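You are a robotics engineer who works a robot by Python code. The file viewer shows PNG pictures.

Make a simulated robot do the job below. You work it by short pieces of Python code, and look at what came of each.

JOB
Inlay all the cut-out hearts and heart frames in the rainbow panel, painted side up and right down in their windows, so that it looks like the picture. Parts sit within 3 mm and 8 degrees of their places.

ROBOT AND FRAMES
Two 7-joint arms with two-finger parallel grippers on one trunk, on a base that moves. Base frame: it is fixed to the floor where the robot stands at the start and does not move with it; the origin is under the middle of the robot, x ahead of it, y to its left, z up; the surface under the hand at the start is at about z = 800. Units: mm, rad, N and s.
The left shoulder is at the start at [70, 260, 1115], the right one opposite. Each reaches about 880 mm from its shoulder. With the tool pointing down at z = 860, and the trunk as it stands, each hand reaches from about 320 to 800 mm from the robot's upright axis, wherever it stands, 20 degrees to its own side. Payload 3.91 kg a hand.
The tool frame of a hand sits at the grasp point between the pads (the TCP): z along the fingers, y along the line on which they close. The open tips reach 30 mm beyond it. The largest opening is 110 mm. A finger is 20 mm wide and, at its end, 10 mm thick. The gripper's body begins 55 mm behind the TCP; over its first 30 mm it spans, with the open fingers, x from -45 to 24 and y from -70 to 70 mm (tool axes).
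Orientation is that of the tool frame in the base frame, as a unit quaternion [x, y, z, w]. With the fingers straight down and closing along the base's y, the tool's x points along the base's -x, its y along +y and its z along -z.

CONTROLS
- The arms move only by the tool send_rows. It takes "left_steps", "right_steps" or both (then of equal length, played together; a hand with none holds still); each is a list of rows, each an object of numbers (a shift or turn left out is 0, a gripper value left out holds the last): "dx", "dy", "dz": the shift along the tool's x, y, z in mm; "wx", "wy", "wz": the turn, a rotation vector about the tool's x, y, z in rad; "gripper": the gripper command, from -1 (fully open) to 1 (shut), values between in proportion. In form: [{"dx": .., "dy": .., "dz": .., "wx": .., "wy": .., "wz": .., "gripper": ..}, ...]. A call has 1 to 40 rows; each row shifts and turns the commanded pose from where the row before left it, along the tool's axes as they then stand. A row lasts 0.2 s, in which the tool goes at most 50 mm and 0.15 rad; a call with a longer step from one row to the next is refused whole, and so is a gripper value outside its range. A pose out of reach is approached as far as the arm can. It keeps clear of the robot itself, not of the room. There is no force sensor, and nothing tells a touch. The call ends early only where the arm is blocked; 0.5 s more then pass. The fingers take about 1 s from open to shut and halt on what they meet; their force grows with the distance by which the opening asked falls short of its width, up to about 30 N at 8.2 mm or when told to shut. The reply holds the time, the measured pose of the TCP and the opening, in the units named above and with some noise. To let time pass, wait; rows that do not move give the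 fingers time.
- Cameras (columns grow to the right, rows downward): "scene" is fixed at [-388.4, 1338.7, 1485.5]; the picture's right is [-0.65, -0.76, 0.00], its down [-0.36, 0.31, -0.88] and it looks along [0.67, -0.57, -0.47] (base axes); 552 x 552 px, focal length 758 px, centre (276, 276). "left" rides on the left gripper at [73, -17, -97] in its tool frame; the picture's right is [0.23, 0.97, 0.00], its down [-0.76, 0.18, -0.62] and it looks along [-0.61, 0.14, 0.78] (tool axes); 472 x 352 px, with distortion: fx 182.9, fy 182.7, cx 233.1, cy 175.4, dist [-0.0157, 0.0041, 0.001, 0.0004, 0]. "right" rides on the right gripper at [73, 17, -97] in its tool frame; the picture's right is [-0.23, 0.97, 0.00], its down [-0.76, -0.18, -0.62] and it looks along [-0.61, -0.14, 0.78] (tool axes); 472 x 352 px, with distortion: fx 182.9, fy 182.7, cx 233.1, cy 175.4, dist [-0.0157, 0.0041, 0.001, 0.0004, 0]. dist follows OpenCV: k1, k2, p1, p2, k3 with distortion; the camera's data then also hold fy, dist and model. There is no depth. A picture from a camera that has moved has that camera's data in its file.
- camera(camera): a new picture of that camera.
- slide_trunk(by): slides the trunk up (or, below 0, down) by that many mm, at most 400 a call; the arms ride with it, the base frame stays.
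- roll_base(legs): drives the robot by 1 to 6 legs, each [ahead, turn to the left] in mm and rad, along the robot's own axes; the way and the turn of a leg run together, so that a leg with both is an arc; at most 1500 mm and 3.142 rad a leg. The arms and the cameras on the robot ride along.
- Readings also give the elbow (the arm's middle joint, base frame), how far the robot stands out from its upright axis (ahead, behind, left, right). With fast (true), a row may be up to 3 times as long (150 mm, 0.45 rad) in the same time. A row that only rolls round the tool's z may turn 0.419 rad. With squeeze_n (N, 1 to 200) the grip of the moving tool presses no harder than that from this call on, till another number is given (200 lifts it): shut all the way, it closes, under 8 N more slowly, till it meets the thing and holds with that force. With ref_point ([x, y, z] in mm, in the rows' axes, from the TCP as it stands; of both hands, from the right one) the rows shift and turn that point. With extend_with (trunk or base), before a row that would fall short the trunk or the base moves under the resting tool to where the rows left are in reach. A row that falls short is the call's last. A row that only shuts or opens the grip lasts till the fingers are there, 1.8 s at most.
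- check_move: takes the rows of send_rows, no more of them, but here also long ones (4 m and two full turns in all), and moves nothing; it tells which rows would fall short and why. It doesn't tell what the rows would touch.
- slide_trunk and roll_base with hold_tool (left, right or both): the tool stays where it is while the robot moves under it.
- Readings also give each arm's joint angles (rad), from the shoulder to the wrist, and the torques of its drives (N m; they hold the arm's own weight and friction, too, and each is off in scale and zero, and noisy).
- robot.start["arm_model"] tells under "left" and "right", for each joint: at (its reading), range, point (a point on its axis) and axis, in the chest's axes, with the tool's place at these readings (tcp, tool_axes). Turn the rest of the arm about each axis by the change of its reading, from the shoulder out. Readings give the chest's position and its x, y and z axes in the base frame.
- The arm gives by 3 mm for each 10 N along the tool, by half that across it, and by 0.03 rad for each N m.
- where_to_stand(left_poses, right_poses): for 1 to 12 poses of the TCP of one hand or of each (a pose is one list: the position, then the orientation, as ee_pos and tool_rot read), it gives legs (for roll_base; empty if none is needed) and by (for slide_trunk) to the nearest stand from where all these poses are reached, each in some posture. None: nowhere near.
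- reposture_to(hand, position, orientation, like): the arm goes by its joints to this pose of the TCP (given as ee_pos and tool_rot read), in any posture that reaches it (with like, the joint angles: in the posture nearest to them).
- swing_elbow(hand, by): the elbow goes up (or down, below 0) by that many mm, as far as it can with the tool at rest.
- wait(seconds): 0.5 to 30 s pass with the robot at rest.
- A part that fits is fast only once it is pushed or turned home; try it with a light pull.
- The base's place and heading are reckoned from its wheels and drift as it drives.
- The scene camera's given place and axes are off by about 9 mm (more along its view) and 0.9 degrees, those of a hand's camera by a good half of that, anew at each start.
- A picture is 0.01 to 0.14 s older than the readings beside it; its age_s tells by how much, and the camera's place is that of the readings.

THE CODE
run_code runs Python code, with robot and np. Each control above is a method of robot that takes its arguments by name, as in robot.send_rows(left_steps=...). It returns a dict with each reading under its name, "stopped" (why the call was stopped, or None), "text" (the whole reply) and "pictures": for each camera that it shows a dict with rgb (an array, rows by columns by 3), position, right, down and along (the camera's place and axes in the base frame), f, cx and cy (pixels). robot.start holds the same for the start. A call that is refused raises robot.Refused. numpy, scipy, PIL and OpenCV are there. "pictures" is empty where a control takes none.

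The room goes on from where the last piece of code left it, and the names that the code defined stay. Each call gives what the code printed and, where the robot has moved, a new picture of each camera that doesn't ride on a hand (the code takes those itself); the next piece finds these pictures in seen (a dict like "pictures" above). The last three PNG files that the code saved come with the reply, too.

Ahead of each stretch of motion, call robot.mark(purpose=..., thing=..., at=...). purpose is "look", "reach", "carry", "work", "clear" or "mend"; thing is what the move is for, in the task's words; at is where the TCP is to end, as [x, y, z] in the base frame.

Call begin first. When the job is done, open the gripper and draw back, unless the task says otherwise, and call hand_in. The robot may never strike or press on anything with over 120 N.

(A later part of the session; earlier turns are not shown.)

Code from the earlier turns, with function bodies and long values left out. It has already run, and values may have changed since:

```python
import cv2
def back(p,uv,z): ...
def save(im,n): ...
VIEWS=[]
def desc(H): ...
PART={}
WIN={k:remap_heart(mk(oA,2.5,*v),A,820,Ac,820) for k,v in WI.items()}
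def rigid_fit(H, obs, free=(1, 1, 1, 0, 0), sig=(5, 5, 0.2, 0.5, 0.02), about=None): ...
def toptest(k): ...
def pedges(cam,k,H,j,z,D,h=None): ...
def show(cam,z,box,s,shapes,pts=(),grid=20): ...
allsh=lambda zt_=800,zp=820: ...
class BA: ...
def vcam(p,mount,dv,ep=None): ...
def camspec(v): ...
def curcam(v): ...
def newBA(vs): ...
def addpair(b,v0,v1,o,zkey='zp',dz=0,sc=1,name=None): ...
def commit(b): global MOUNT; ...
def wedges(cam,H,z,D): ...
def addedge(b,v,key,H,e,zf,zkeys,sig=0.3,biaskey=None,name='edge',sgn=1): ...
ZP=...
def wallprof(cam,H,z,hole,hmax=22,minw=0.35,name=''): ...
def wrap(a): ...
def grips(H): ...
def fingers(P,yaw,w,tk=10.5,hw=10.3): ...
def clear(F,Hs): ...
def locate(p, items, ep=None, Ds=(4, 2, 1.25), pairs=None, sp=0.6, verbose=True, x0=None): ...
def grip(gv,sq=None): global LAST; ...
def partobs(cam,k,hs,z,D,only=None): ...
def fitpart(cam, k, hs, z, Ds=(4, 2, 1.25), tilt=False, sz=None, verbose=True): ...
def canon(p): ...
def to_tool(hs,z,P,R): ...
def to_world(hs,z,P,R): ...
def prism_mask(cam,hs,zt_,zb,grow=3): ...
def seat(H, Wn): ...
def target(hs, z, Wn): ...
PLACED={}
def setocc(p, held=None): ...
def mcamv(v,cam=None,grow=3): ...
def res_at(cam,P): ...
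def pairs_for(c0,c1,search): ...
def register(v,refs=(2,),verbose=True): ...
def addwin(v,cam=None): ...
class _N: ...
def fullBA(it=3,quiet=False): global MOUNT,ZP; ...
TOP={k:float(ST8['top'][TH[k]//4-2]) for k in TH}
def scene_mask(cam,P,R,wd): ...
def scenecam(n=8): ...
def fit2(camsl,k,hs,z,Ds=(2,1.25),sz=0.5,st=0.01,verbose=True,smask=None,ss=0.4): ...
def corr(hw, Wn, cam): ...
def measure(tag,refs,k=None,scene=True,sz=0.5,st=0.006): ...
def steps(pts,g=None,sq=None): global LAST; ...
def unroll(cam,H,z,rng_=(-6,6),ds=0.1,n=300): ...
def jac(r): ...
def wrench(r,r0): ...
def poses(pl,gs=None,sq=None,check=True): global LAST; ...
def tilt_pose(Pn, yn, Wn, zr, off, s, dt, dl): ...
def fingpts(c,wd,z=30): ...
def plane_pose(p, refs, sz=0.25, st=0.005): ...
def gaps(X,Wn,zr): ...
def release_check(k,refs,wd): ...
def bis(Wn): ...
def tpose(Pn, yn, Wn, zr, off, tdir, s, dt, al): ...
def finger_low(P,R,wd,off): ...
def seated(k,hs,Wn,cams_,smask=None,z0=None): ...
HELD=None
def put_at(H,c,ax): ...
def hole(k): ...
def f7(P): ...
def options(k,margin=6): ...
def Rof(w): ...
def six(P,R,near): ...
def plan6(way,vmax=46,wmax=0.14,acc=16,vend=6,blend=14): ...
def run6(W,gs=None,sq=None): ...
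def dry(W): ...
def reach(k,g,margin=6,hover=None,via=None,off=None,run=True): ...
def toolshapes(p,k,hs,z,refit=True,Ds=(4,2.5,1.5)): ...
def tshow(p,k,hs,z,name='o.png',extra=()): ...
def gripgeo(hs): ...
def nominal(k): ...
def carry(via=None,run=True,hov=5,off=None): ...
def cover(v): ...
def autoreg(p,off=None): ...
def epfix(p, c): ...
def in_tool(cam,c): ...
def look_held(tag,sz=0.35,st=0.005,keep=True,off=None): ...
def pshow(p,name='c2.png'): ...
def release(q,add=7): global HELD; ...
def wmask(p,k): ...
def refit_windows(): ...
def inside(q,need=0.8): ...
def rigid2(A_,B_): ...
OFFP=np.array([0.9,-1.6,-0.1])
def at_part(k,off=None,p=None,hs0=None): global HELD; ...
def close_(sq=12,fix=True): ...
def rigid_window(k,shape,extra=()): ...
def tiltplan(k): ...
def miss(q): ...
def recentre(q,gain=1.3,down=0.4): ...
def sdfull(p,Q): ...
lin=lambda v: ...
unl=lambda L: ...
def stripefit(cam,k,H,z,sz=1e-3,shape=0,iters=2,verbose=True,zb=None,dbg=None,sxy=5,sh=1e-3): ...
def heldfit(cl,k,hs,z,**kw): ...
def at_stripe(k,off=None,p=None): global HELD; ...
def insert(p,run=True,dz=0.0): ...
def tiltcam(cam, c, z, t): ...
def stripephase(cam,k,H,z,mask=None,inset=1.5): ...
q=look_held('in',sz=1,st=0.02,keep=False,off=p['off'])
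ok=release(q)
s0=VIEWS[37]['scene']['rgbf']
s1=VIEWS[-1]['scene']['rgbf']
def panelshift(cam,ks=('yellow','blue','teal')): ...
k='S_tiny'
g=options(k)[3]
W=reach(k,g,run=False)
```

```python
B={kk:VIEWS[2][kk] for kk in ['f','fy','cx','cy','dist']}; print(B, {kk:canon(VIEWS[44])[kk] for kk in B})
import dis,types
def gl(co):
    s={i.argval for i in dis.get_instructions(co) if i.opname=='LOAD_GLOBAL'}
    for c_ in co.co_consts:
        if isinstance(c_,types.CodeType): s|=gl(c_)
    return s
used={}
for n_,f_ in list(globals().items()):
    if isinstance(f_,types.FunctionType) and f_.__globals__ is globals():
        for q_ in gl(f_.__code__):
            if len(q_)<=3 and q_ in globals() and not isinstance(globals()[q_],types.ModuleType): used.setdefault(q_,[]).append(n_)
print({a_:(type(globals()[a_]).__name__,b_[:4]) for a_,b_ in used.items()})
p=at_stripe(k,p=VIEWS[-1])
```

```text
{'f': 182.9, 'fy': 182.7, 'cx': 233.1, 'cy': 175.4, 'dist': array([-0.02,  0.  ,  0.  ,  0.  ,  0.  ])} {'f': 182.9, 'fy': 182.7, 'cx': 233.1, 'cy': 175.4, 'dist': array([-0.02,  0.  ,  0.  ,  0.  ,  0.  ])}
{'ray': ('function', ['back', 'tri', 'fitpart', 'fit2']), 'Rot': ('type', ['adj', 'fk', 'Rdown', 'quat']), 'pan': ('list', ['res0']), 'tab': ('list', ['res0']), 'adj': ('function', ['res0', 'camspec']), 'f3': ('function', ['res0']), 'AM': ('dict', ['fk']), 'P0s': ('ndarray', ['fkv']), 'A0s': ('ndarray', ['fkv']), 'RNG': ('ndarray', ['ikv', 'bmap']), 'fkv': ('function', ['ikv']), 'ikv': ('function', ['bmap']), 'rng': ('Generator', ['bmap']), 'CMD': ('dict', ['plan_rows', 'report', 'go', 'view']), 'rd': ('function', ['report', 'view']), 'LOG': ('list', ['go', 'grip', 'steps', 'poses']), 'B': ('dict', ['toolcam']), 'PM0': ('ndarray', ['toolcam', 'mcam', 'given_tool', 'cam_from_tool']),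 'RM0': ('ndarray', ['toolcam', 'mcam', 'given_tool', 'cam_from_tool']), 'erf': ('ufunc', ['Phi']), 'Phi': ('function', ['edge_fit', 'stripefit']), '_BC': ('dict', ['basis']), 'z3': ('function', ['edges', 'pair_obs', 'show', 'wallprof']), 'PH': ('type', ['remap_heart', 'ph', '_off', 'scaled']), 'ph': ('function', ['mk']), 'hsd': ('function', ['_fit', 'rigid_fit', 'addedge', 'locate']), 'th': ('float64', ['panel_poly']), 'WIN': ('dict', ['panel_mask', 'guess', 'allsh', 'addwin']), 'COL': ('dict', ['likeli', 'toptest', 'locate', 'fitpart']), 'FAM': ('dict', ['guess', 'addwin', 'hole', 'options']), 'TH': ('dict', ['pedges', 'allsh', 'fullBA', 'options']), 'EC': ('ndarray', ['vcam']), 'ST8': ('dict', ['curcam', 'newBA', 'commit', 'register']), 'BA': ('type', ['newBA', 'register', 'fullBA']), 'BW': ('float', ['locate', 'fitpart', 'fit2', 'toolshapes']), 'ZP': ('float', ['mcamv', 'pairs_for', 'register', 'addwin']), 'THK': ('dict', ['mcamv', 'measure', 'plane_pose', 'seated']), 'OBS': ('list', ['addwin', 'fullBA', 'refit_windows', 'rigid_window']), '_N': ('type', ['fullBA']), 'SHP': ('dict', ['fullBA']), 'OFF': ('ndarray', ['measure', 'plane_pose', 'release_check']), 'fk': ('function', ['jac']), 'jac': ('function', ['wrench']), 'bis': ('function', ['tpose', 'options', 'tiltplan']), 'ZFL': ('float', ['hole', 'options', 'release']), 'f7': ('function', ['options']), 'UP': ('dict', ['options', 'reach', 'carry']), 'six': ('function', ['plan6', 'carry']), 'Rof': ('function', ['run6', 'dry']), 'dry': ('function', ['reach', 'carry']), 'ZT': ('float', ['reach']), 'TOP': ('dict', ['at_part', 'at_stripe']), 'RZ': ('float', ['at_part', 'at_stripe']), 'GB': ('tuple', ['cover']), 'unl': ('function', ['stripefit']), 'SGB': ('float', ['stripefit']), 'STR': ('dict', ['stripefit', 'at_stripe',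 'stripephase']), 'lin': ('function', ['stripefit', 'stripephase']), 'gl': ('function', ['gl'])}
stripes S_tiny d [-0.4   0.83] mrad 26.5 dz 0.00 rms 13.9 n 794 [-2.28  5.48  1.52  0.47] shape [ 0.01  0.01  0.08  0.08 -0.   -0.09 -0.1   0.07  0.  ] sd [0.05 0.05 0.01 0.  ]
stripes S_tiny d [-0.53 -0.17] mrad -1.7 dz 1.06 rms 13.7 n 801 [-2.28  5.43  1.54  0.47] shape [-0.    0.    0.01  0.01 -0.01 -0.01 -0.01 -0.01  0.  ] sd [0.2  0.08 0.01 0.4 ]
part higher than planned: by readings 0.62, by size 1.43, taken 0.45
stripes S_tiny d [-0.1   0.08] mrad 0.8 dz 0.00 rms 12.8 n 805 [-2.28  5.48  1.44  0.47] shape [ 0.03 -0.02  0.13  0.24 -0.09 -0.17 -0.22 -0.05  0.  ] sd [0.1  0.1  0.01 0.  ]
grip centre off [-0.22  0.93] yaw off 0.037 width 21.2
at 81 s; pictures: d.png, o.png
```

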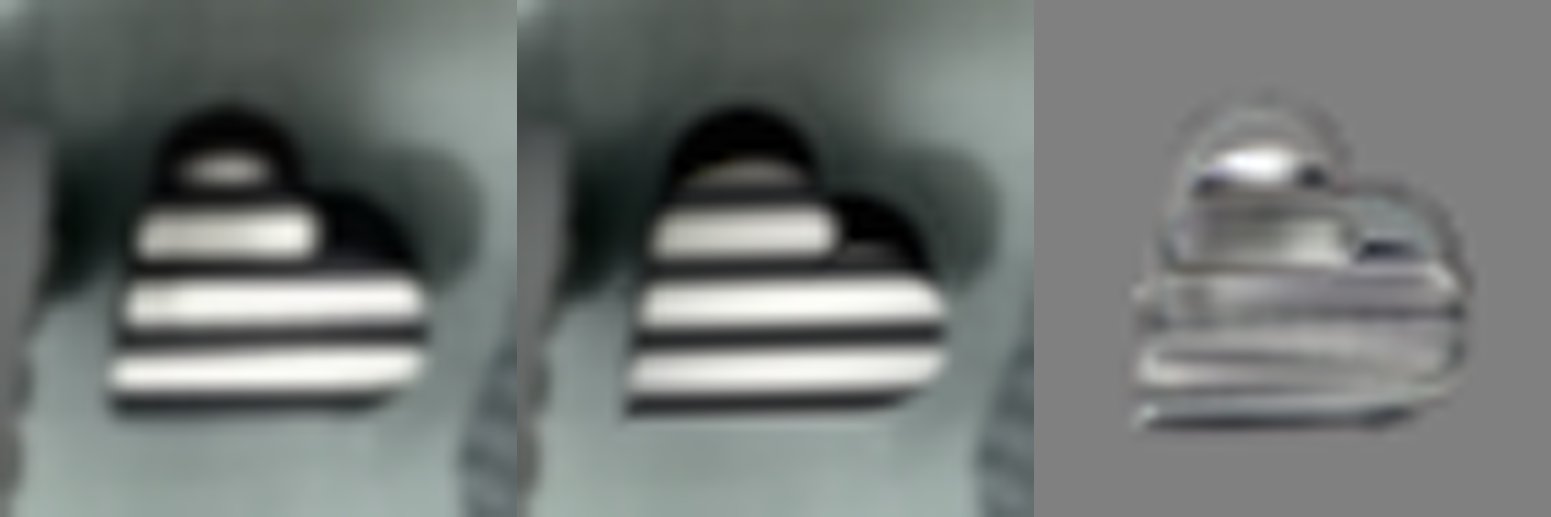

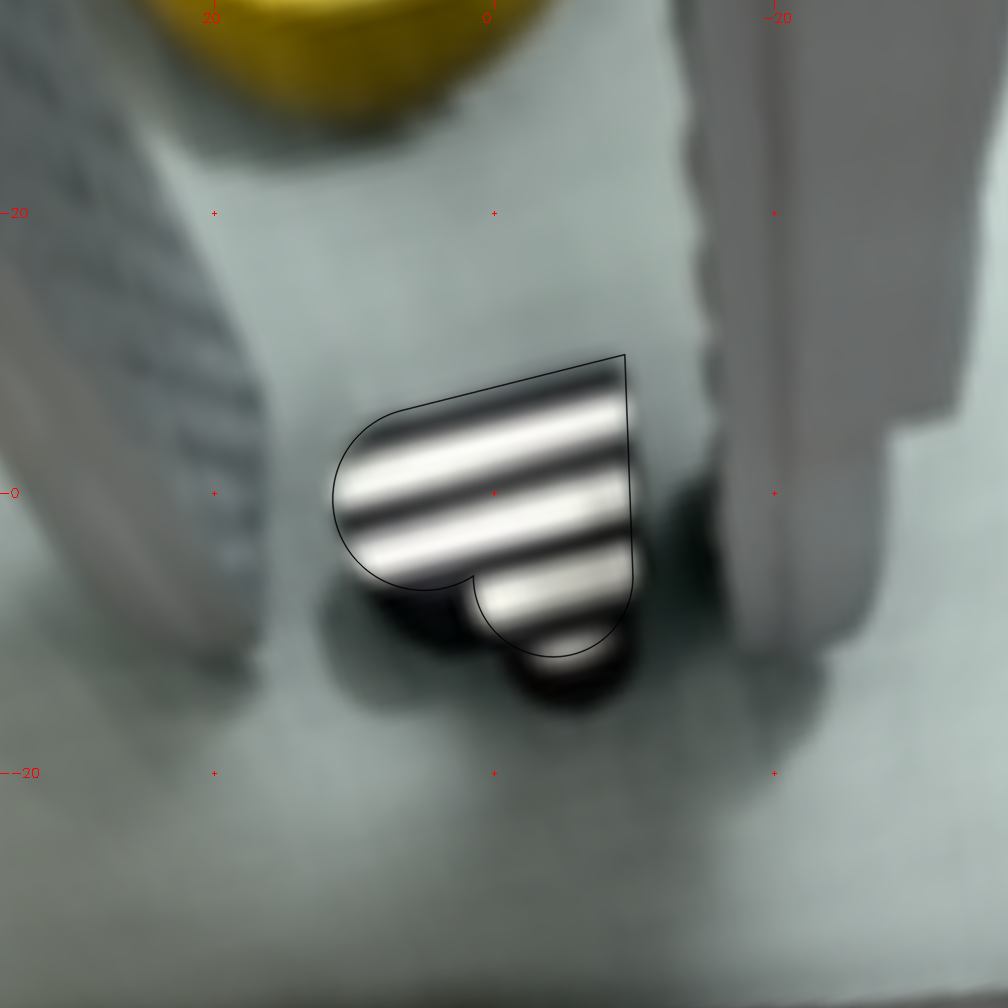

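```python
setocc(p,None); c=autoreg(p,OFFP); save(cv2.resize(p['rgb'],None,fx=2.5,fy=2.5,interpolation=cv2.INTER_CUBIC),'c.png')
print('top in tool frame by registration',TOP[k]-c['P'][2],'taken',HELD['z'], TOP[k])
sc=scenecam(6); sm=scene_mask(sc,c['P'],c['R'],p['open']); sct=in_tool(sc,c)
for dz in (-1,0,1,2):
    H1,x=stripefit(canon(p),k,HELD['hs'][0].moved(np.array([-0.55*dz,-0.2*dz]),0),HELD['z']+dz,sz=1e-3,sxy=2,verbose=False); print(dz,x[:3],stripephase(sct,k,H1,HELD['z']+dz,sm),stripephase(sct,k,H1,HELD['z']+dz,None,2.))
```

```text
reg 45 {'prior': (6, 0.36), 'pair28': (14, 0.98), 'pair23': (4, 1.88), 'pair2': (12, 3.61)} dv [-0.06  0.56  0.24 -0.1   0.24  0.57] sd [0.09 0.07 0.16 1.47 1.46 0.95] true-cmd [ 0.5  -1.28 -0.58] [-4.17  1.59  1.41]
top in tool frame by registration -26.761345436816327 taken -26.79535951652529 807.8068630564425
-1 [-0.01 -0.03 -0.  ] (np.int64(19), np.float64(1.282634408093867), np.float64(0.043096286000630674), np.float64(0.2594688998651152)) (np.int64(25), np.float64(1.228183253322725), np.float64(0.027742273980391256), np.float64(0.32293030698886305))
0 [-0.  0. -0.] (np.int64(21), np.float64(1.19487588479546), np.float64(-1.1835187584377747), np.float64(0.27064525305062176)) (np.int64(27), np.float64(1.0938313906648505), np.float64(-1.1635208598924676), np.float64(0.26362939846879785))
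1 [0.01 0.02 0.  ] (np.int64(19), np.float64(1.148611694786061), np.float64(-2.3726827271298987), np.float64(0.4886740692770585)) (np.int64(23), np.float64(1.139351143275479), np.float64(-2.4079190092478204), np.float64(0.30107839237969136))
2 [0.01 0.05 0.  ] (np.int64(19), np.float64(1.0741926556421129), np.float64(1.850584460075127), np.float64(0.6295686577524261)) (np.int64(24), np.float64(1.0552332997558564), np.float64(1.9711471641215517), np.float64(0.5521945039146383))
at 81 s; pictures: c.png
```

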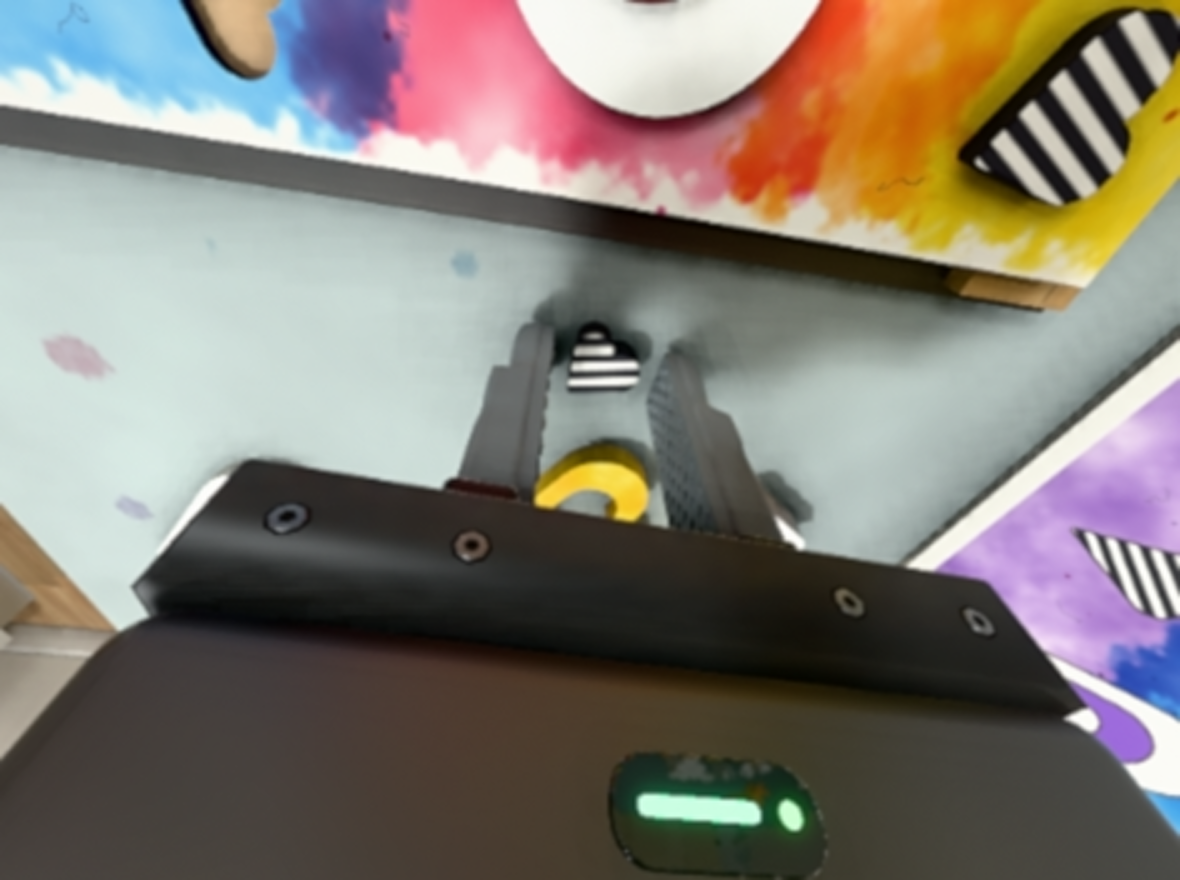

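```python
p=close_(); HELD['yaw1']=g['yaw']+g['a']; W=carry(run=False); print(W[:,:4])
if 'every row' in dry(W) and abs(HELD['w']-20.5)<2: carry(); p=look_held('hover'); pshow(p); insert(p,run=False)
```

```text
t=82.5 stopped None P [534.6 426.  834.6] err [ 0.97 -1.17 -0.55] rot err mrad [0.   0.   0.64] open 20.4 q [-0.2   1.97 -0.5   1.7  -0.81  0.3   1.38] elbow [368.4, 528.2, 1245.1]
stripes S_tiny d [-0.01 -0.31] mrad 35.2 dz 0.43 rms 14.5 n 598 [-2.28  5.48  1.47  0.47] shape [-0. -0. -0.  0. -0. -0. -0. -0.  0.] sd [0.11 0.07 0.   0.21]
grip centre off [-0.28  0.21] yaw off 0.035 width 21.2
fingertips above underside 3.72
play 0.36 rms 0.15 {'al': 0.13, 'd1': np.float64(1.6658224253436167), 'd2': 2.6, 's0': 1.4572897750524734, 'sc': np.float64(-0.897684344467766), 'b': array([-0.98,  0.17])}
15 every row is in reach
[[533.63 427.17 844.59  -1.27]
 [533.58 427.19 869.76  -1.27]
 [524.68 430.09 882.43  -1.39]
 [514.06 433.55 882.24  -1.52]
 [503.43 437.01 882.04  -1.66]
 [492.81 440.47 881.84  -1.8 ]
 [482.19 443.94 881.65  -1.93]
 [471.57 447.4  881.45  -2.07]
 [460.95 450.86 881.25  -2.21]
 [450.32 454.32 881.06  -2.35]
 [439.7  457.78 880.86  -2.48]
 [431.46 460.47 880.44  -2.59]
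 [426.33 462.14 875.71  -2.66]
 [425.61 462.37 864.59  -2.66]
 [425.61 462.37 860.46  -2.66]]
play 0.36 rms 0.15 {'al': 0.13, 'd1': np.float64(1.6658224253436167), 'd2': 2.6, 's0': 1.4572897750524734, 'sc': np.float64(-0.897684344467766), 'b': array([-0.98,  0.17])}
t=85.7 stopped None P [426.7 461.1 860.3] err [ 1.09 -1.27 -0.16] rot err mrad [-0.11  1.05  0.05] open 20.4 q [ 0.15  2.21 -1.06  2.2  -0.48  0.    0.08] elbow [299.0, 560.5, 1320.8]
reg 47 {'prior': (6, 0.15), 'pair39': (50, 1.1), 'pair23': (48, 0.86), 'pair2': (58, 1.58)} dv [ 0.76  1.   -0.01  0.1   0.02 -0.21] sd [0.06 0.07 0.13 1.24 0.82 0.42] true-cmd [ 1.77 -0.62 -0.34] [-0.23  1.02 -0.22]
stripes S_tiny d [-0.03 -0.11] mrad -8.9 dz -0.01 rms 11.1 n 600 [-2.28  5.48  1.47  0.47] shape [ 0.  0. -0. -0. -0. -0.  0.  0.  0.] sd [0.14 0.1  0.   0.25]
gap   [ 0.96  2.27  2.13  1.61  0.04 -0.99 -1.02  0.02 -0.99 -1.66 -1.1   0.52  0.8   0.88]
depth [-4.98 -5.57 -6.16 -6.76 -7.5  -7.96 -7.8  -7.44 -7.7  -7.63 -7.09 -6.48 -5.97 -5.46]
offset at the part [ 1.73 -0.63 -0.33] yaw -0.0002
fingers over rim [5.   2.7  1.33 1.33 1.33 1.7  2.06 1.13]
at 86 s; pictures: scene, d.png, c2.png
```

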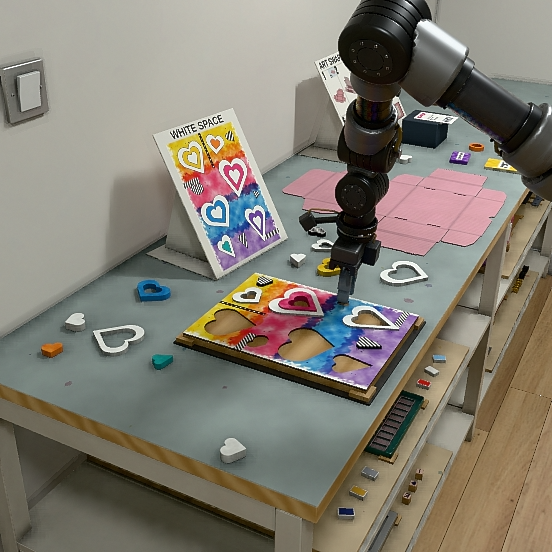

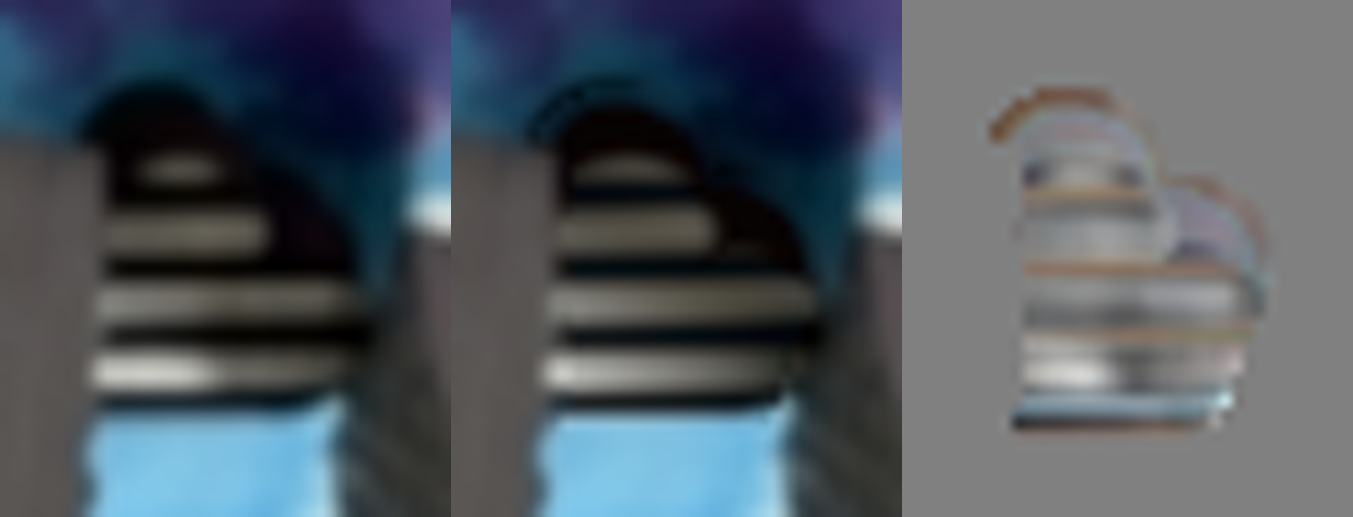

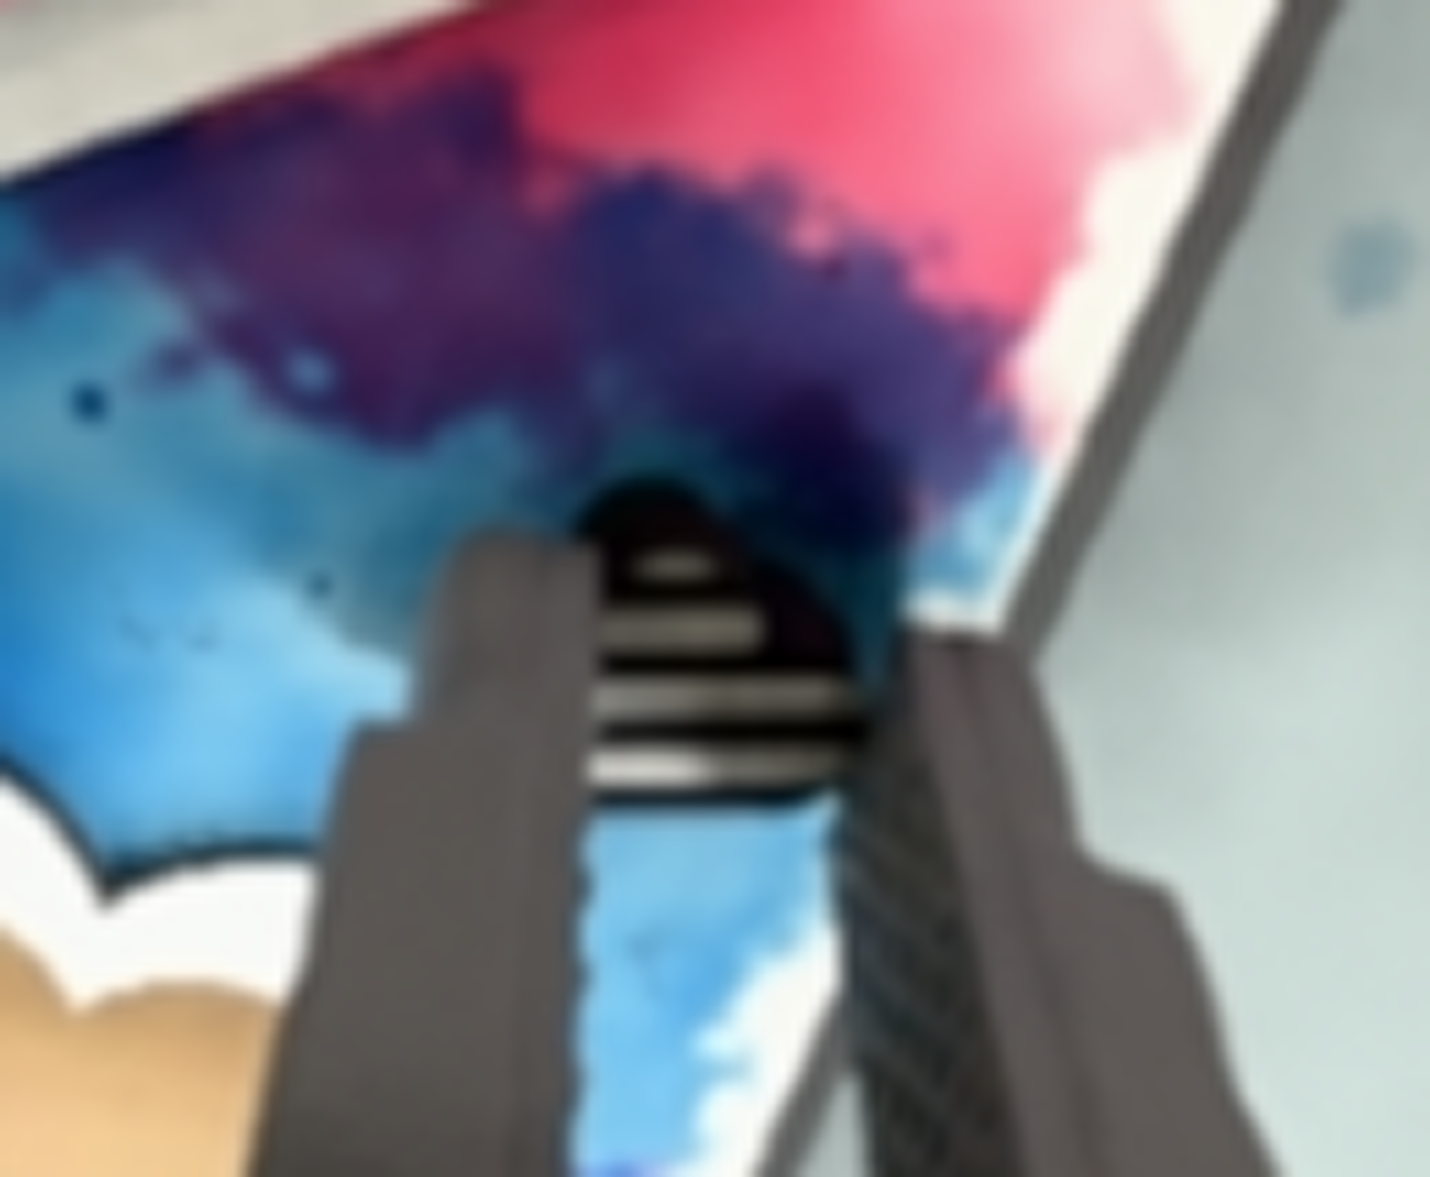

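```python
insert(p); q=look_held('in',sz=1,st=0.02,keep=False,off=p['off']); print(inside(q)); pshow(q)
```

```text
fingers over rim [5.   2.7  1.33 1.33 1.33 1.7  2.06 1.13]
t=87.5 stopped None P [428.9 461.  852.2] err [ 0.72 -0.06  0.81] rot err mrad [1.45 2.43 0.54] open 20.4 q [ 0.07  2.17 -0.96  2.11 -0.56  0.15  0.1 ] elbow [313.5, 550.5, 1307.4]
reg 48 {'prior': (6, 1.21), 'pair39': (52, 1.17), 'pair23': (50, 0.77), 'pair2': (58, 1.02)} dv [ 1.07  0.12 -1.07 -0.37 -2.08 -0.33] sd [0.06 0.06 0.13 1.14 0.78 0.41] true-cmd [ 1.91 -0.58 -0.33] [1.91 0.19 0.53]
stripes S_tiny d [0.2  0.51] mrad 1.0 dz -0.50 rms 11.7 n 601 [-2.28  5.48  1.47  0.48] shape [-0.   -0.   -0.   -0.   -0.    0.    0.   -0.   -0.34] sd [0.18 0.11 0.   0.32]
gap   [ 0.15  0.13  0.1  -0.04 -0.17  0.24  0.94  1.56  0.44  0.45  0.49  0.56  0.7   0.83]
depth [3.08 3.09 3.1  3.11 3.11 3.11 3.1  3.09 3.09 3.08 3.07 3.07 3.08 3.08]
offset at the part [ 1.91 -0.52 -0.32] yaw 0.0005
True
at 88 s; pictures: scene, d.png, c2.png
```

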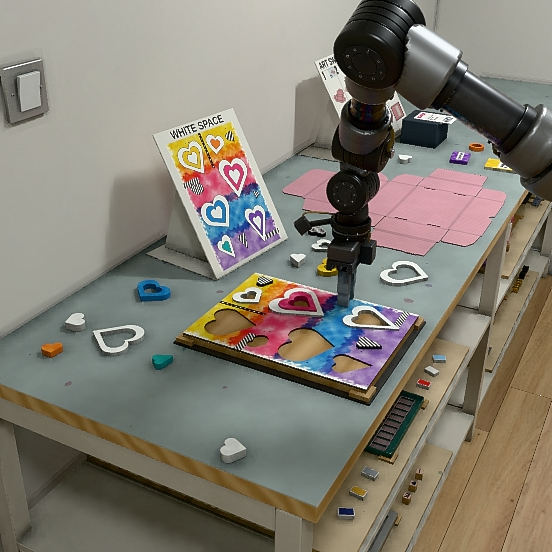

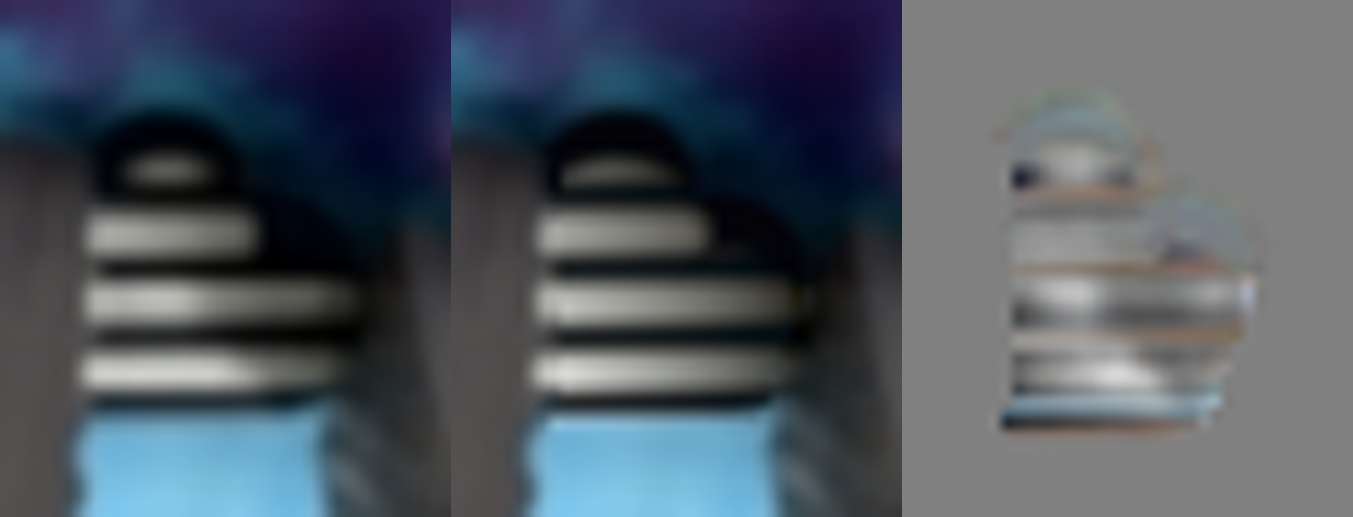

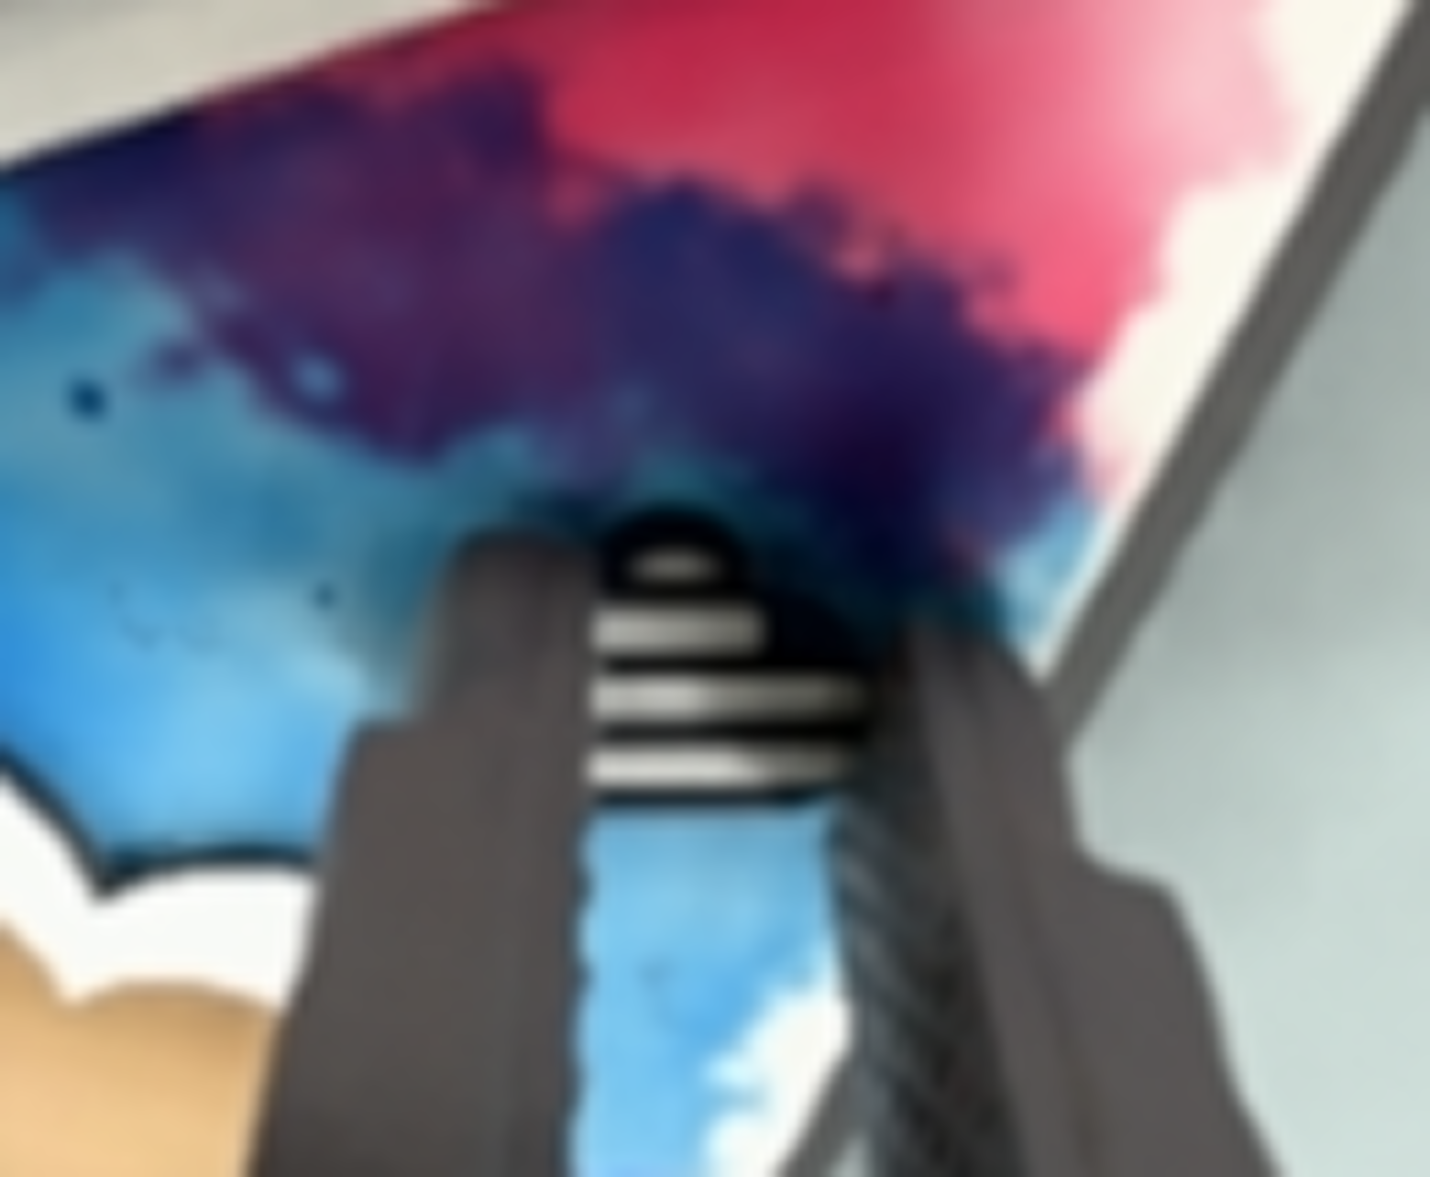

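```python
ok=release(q); print(ok); refit_windows()
print(stripephase(VIEWS[-1]['scene'],'S_left',PLACED['S_left']['hs'][0],PLACED['S_left']['z']))
for kk in ['Wteal','Wblue','S_round','teal']:
    try: options(kk)
    except Exception as e: print(kk,repr(e))
```

```text
t=88.3 stopped None P [429.  461.1 851.9] err [0.82 0.04 0.51] rot err mrad [-0.49  1.94  0.54] open 27.5 q [ 0.07  2.17 -0.96  2.11 -0.56  0.15  0.1 ] elbow [313.5, 550.5, 1307.4]
reg 49 {'prior': (6, 1.27), 'pair39': (50, 1.06), 'pair23': (48, 0.72), 'pair2': (60, 1.01)} dv [ 1.05  0.01 -1.34 -1.04 -1.53 -0.39] sd [0.06 0.06 0.12 1.12 0.77 0.4 ] true-cmd [ 2.04 -0.57 -0.91] [-0.55 -0.54  0.3 ]
stripes S_tiny d [-0.08 -0.64] mrad -6.2 dz -0.81 rms 13.7 n 757 [-2.28  5.48  1.48  0.46] shape [-0.   -0.   -0.   -0.   -0.    0.    0.   -0.    2.37] sd [0.11 0.1  0.   0.25]
S_tiny top against its seated height: mean -0.81 min -0.81 max -0.81 least gap -0.48
True
(np.int64(59), np.float64(1.180822959397896), np.float64(-0.3708981175018206), np.float64(0.3693117429462071))
Wteal 0 cam on lobe side yaw -3.29 -> -2.91 q7 -0.2 -> -0.7 w 49.3 foot 39/48 off 3.6 table 31.3 H3 panel 13.2 S_long
Wteal 1 cam on tip side yaw -0.15 -> 0.23 q7 3.0 -> 2.4 w 49.3 foot 39/48 off 3.6 table 31.0 H3 panel 13.2 S_long
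Wteal 2 cam on tip side yaw -5.43 -> -5.05 q7 -2.3 -> -2.9 w 47.2 foot 38/51 off 2.7 table 6.3 S_round panel 25.8 S_long
Wteal 3 cam on lobe side yaw -2.28 -> -1.91 q7 0.8 -> 0.3 w 47.2 foot 38/51 off 2.7 table 6.3 S_round panel 25.8 S_long
Wblue 0 cam on lobe side yaw -3.59 -> -3.32 q7 -0.6 -> -1.0 w 90.9 foot 19/51 off -10.2 table 51.4 yellow panel 30.4 S_long
Wblue 1 cam on tip side yaw -0.45 -> -0.18 q7 2.6 -> 2.2 w 90.9 foot 19/51 off -10.2 table 51.8 yellow panel 30.1 S_long
Wblue 2 cam on tip side yaw -4.98 -> -4.72 q7 -1.9 -> -2.3 w 80.9 foot 17/57 off -17.6 table 99.0  panel 28.8 Wpink
Wblue 3 cam on lobe side yaw -1.84 -> -1.58 q7 1.3 -> 0.8 w 80.9 foot 17/57 off -17.6 table 99.0  panel 29.2 Wpink
S_round 0 cam on lobe side yaw -2.57 -> -4.11 q7 0.6 -> -1.7 w 30.8 foot -3/14 off -9.3 table 4.9 Wteal panel 93.4 Wpink
S_round 1 cam on tip side yaw 0.57 -> -0.97 q7 3.8 -> 1.4 w 30.8 foot -3/14 off -9.3 table 4.7 Wteal panel 93.5 Wpink
S_round 2 cam on tip side yaw -3.47 -> -5.01 q7 -0.2 -> -2.6 w 30.8 foot 1/18 off -6.7 table 40.0 Wteal panel 61.2 Wpink
S_round 3 cam on lobe side yaw -0.32 -> -1.87 q7 2.9 -> 0.6 w 30.8 foot 1/18 off -6.7 table 39.9 Wteal panel 61.5 Wpink
teal KeyError('Wteal')
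at 88 s; pictures: scene, d.png, c2.png
```

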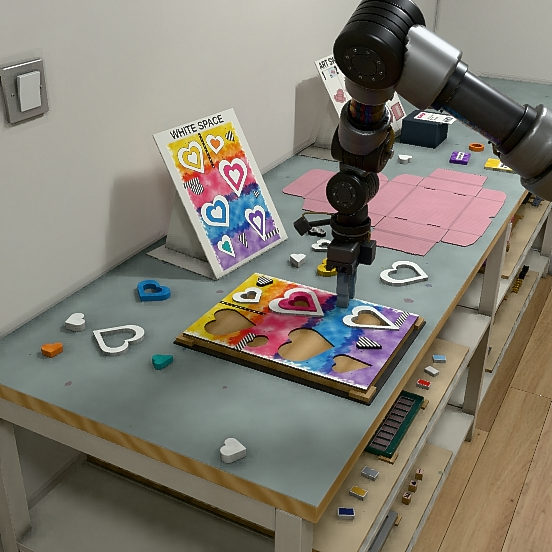

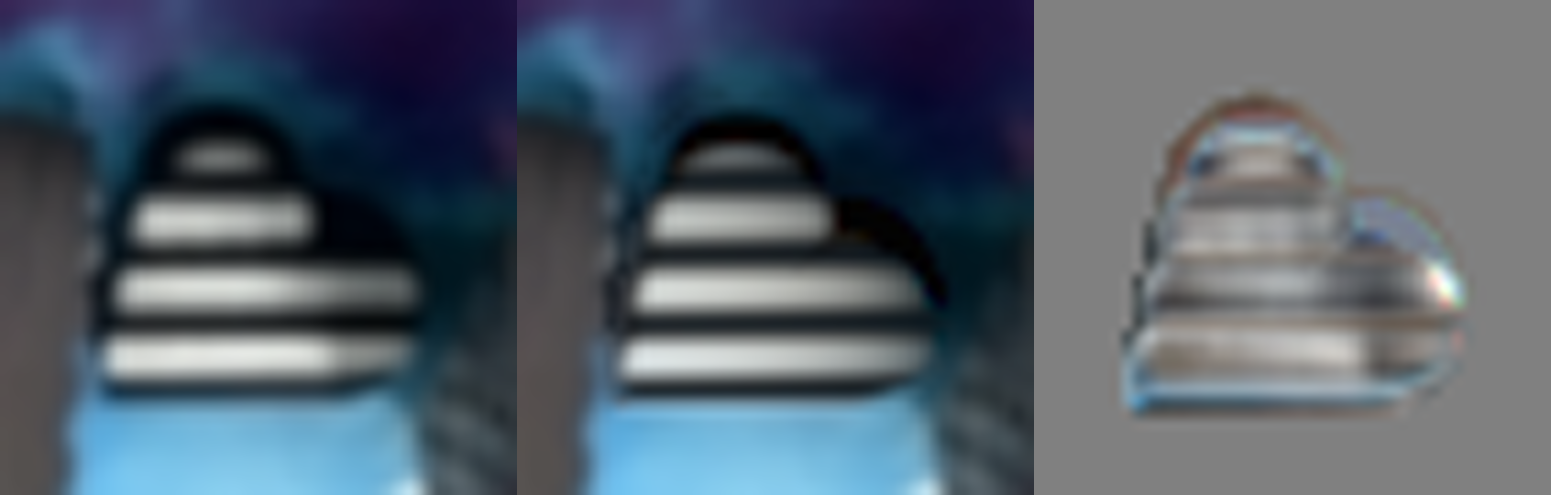

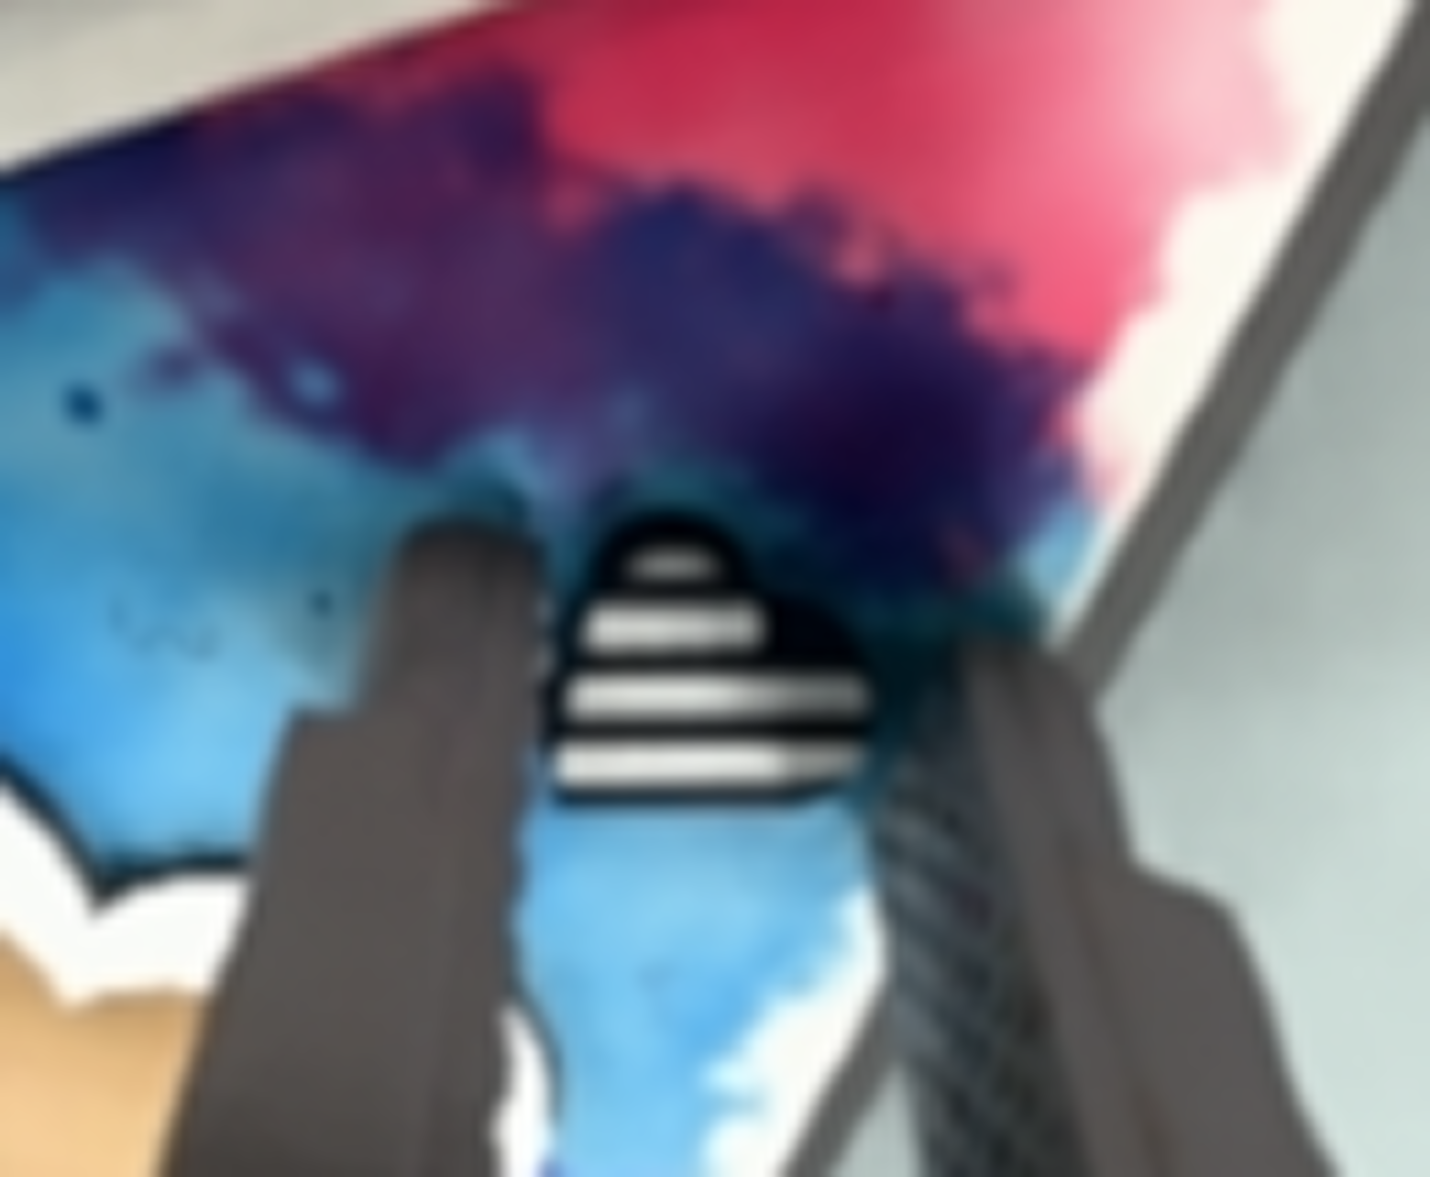

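```python
k='Wteal'; g=options(k)[0]; W=reach(k,g,run=False); print(W[:,:4])
if 'every row' in dry(W): reach(k,g); p=at_part(k)
```

```text
Wteal 0 cam on lobe side yaw -3.29 -> -2.91 q7 -0.2 -> -0.7 w 49.3 foot 39/48 off 3.6 table 31.3 H3 panel 13.2 S_long
Wteal 1 cam on tip side yaw -0.15 -> 0.23 q7 3.0 -> 2.4 w 49.3 foot 39/48 off 3.6 table 31.0 H3 panel 13.2 S_long
Wteal 2 cam on tip side yaw -5.43 -> -5.05 q7 -2.3 -> -2.9 w 47.2 foot 38/51 off 2.7 table 6.3 S_round panel 25.8 S_long
Wteal 3 cam on lobe side yaw -2.28 -> -1.91 q7 0.8 -> 0.3 w 47.2 foot 38/51 off 2.7 table 6.3 S_round panel 25.8 S_long
11 every row is in reach
[[428.18 461.06 860.55  -2.65]
 [438.93 453.65 877.49  -2.68]
 [471.5  431.18 878.42  -2.78]
 [507.61 406.28 877.11  -2.88]
 [543.72 381.37 875.79  -2.99]
 [579.83 356.47 874.48  -3.09]
 [615.94 331.57 873.17  -3.2 ]
 [643.24 312.74 867.12  -3.28]
 [647.96 309.48 848.12  -3.29]
 [647.96 309.48 836.96  -3.29]
 [647.96 309.48 832.95  -3.29]]
t=90.9 stopped None P [647.9 307.6 831.5] err [-0.06 -1.88 -1.45] rot err mrad [-3.99  0.3   2.08] open 61.7 q [-0.99  2.27 -0.1   1.2  -0.45  0.7  -0.39] elbow [421.0, 358.7, 1219.8]
fit2 Wteal d [ 0.51 -0.73] ang mrad 7.5 dz 0.00 tilt mrad [-0. -0.] n [136, 59] sd [0.08 0.08 3.91 0.   0.01 0.01]
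fit2 Wteal d [-0.12  0.06] ang mrad -6.4 dz 0.16 tilt mrad [ 0.13 -0.93] n [142] sd [0.17 0.09 3.13 0.25 1.97 2.63]
part higher than planned: by readings 0.47, by size 0.44, taken 0.33
part Wteal d [ 0.   -0.07] ang mrad 2.8 dz 0.00 tilt mrad [-0. -0.] n 195 rms px 0.29
   0 137 / 202 rms 0.09 cen [4.05 4.27] axis -149.2 c1 [ 48.6  -12.34] r1 14.30 c2 [50.92 11.98] r2 12.95 e [0. 0.] area 1944
   1 57 / 114 rms 0.13 cen [6.07 4.64] axis -149.7 c1 [26.98 -6.03] r1 8.56 c2 [28.6   6.48] r2 7.87 e [0. 0.] area 630
grip centre off [ 0.93 -0.75] yaw off -0.000 width 49.3
at 91 s; pictures: scene, o.png
```

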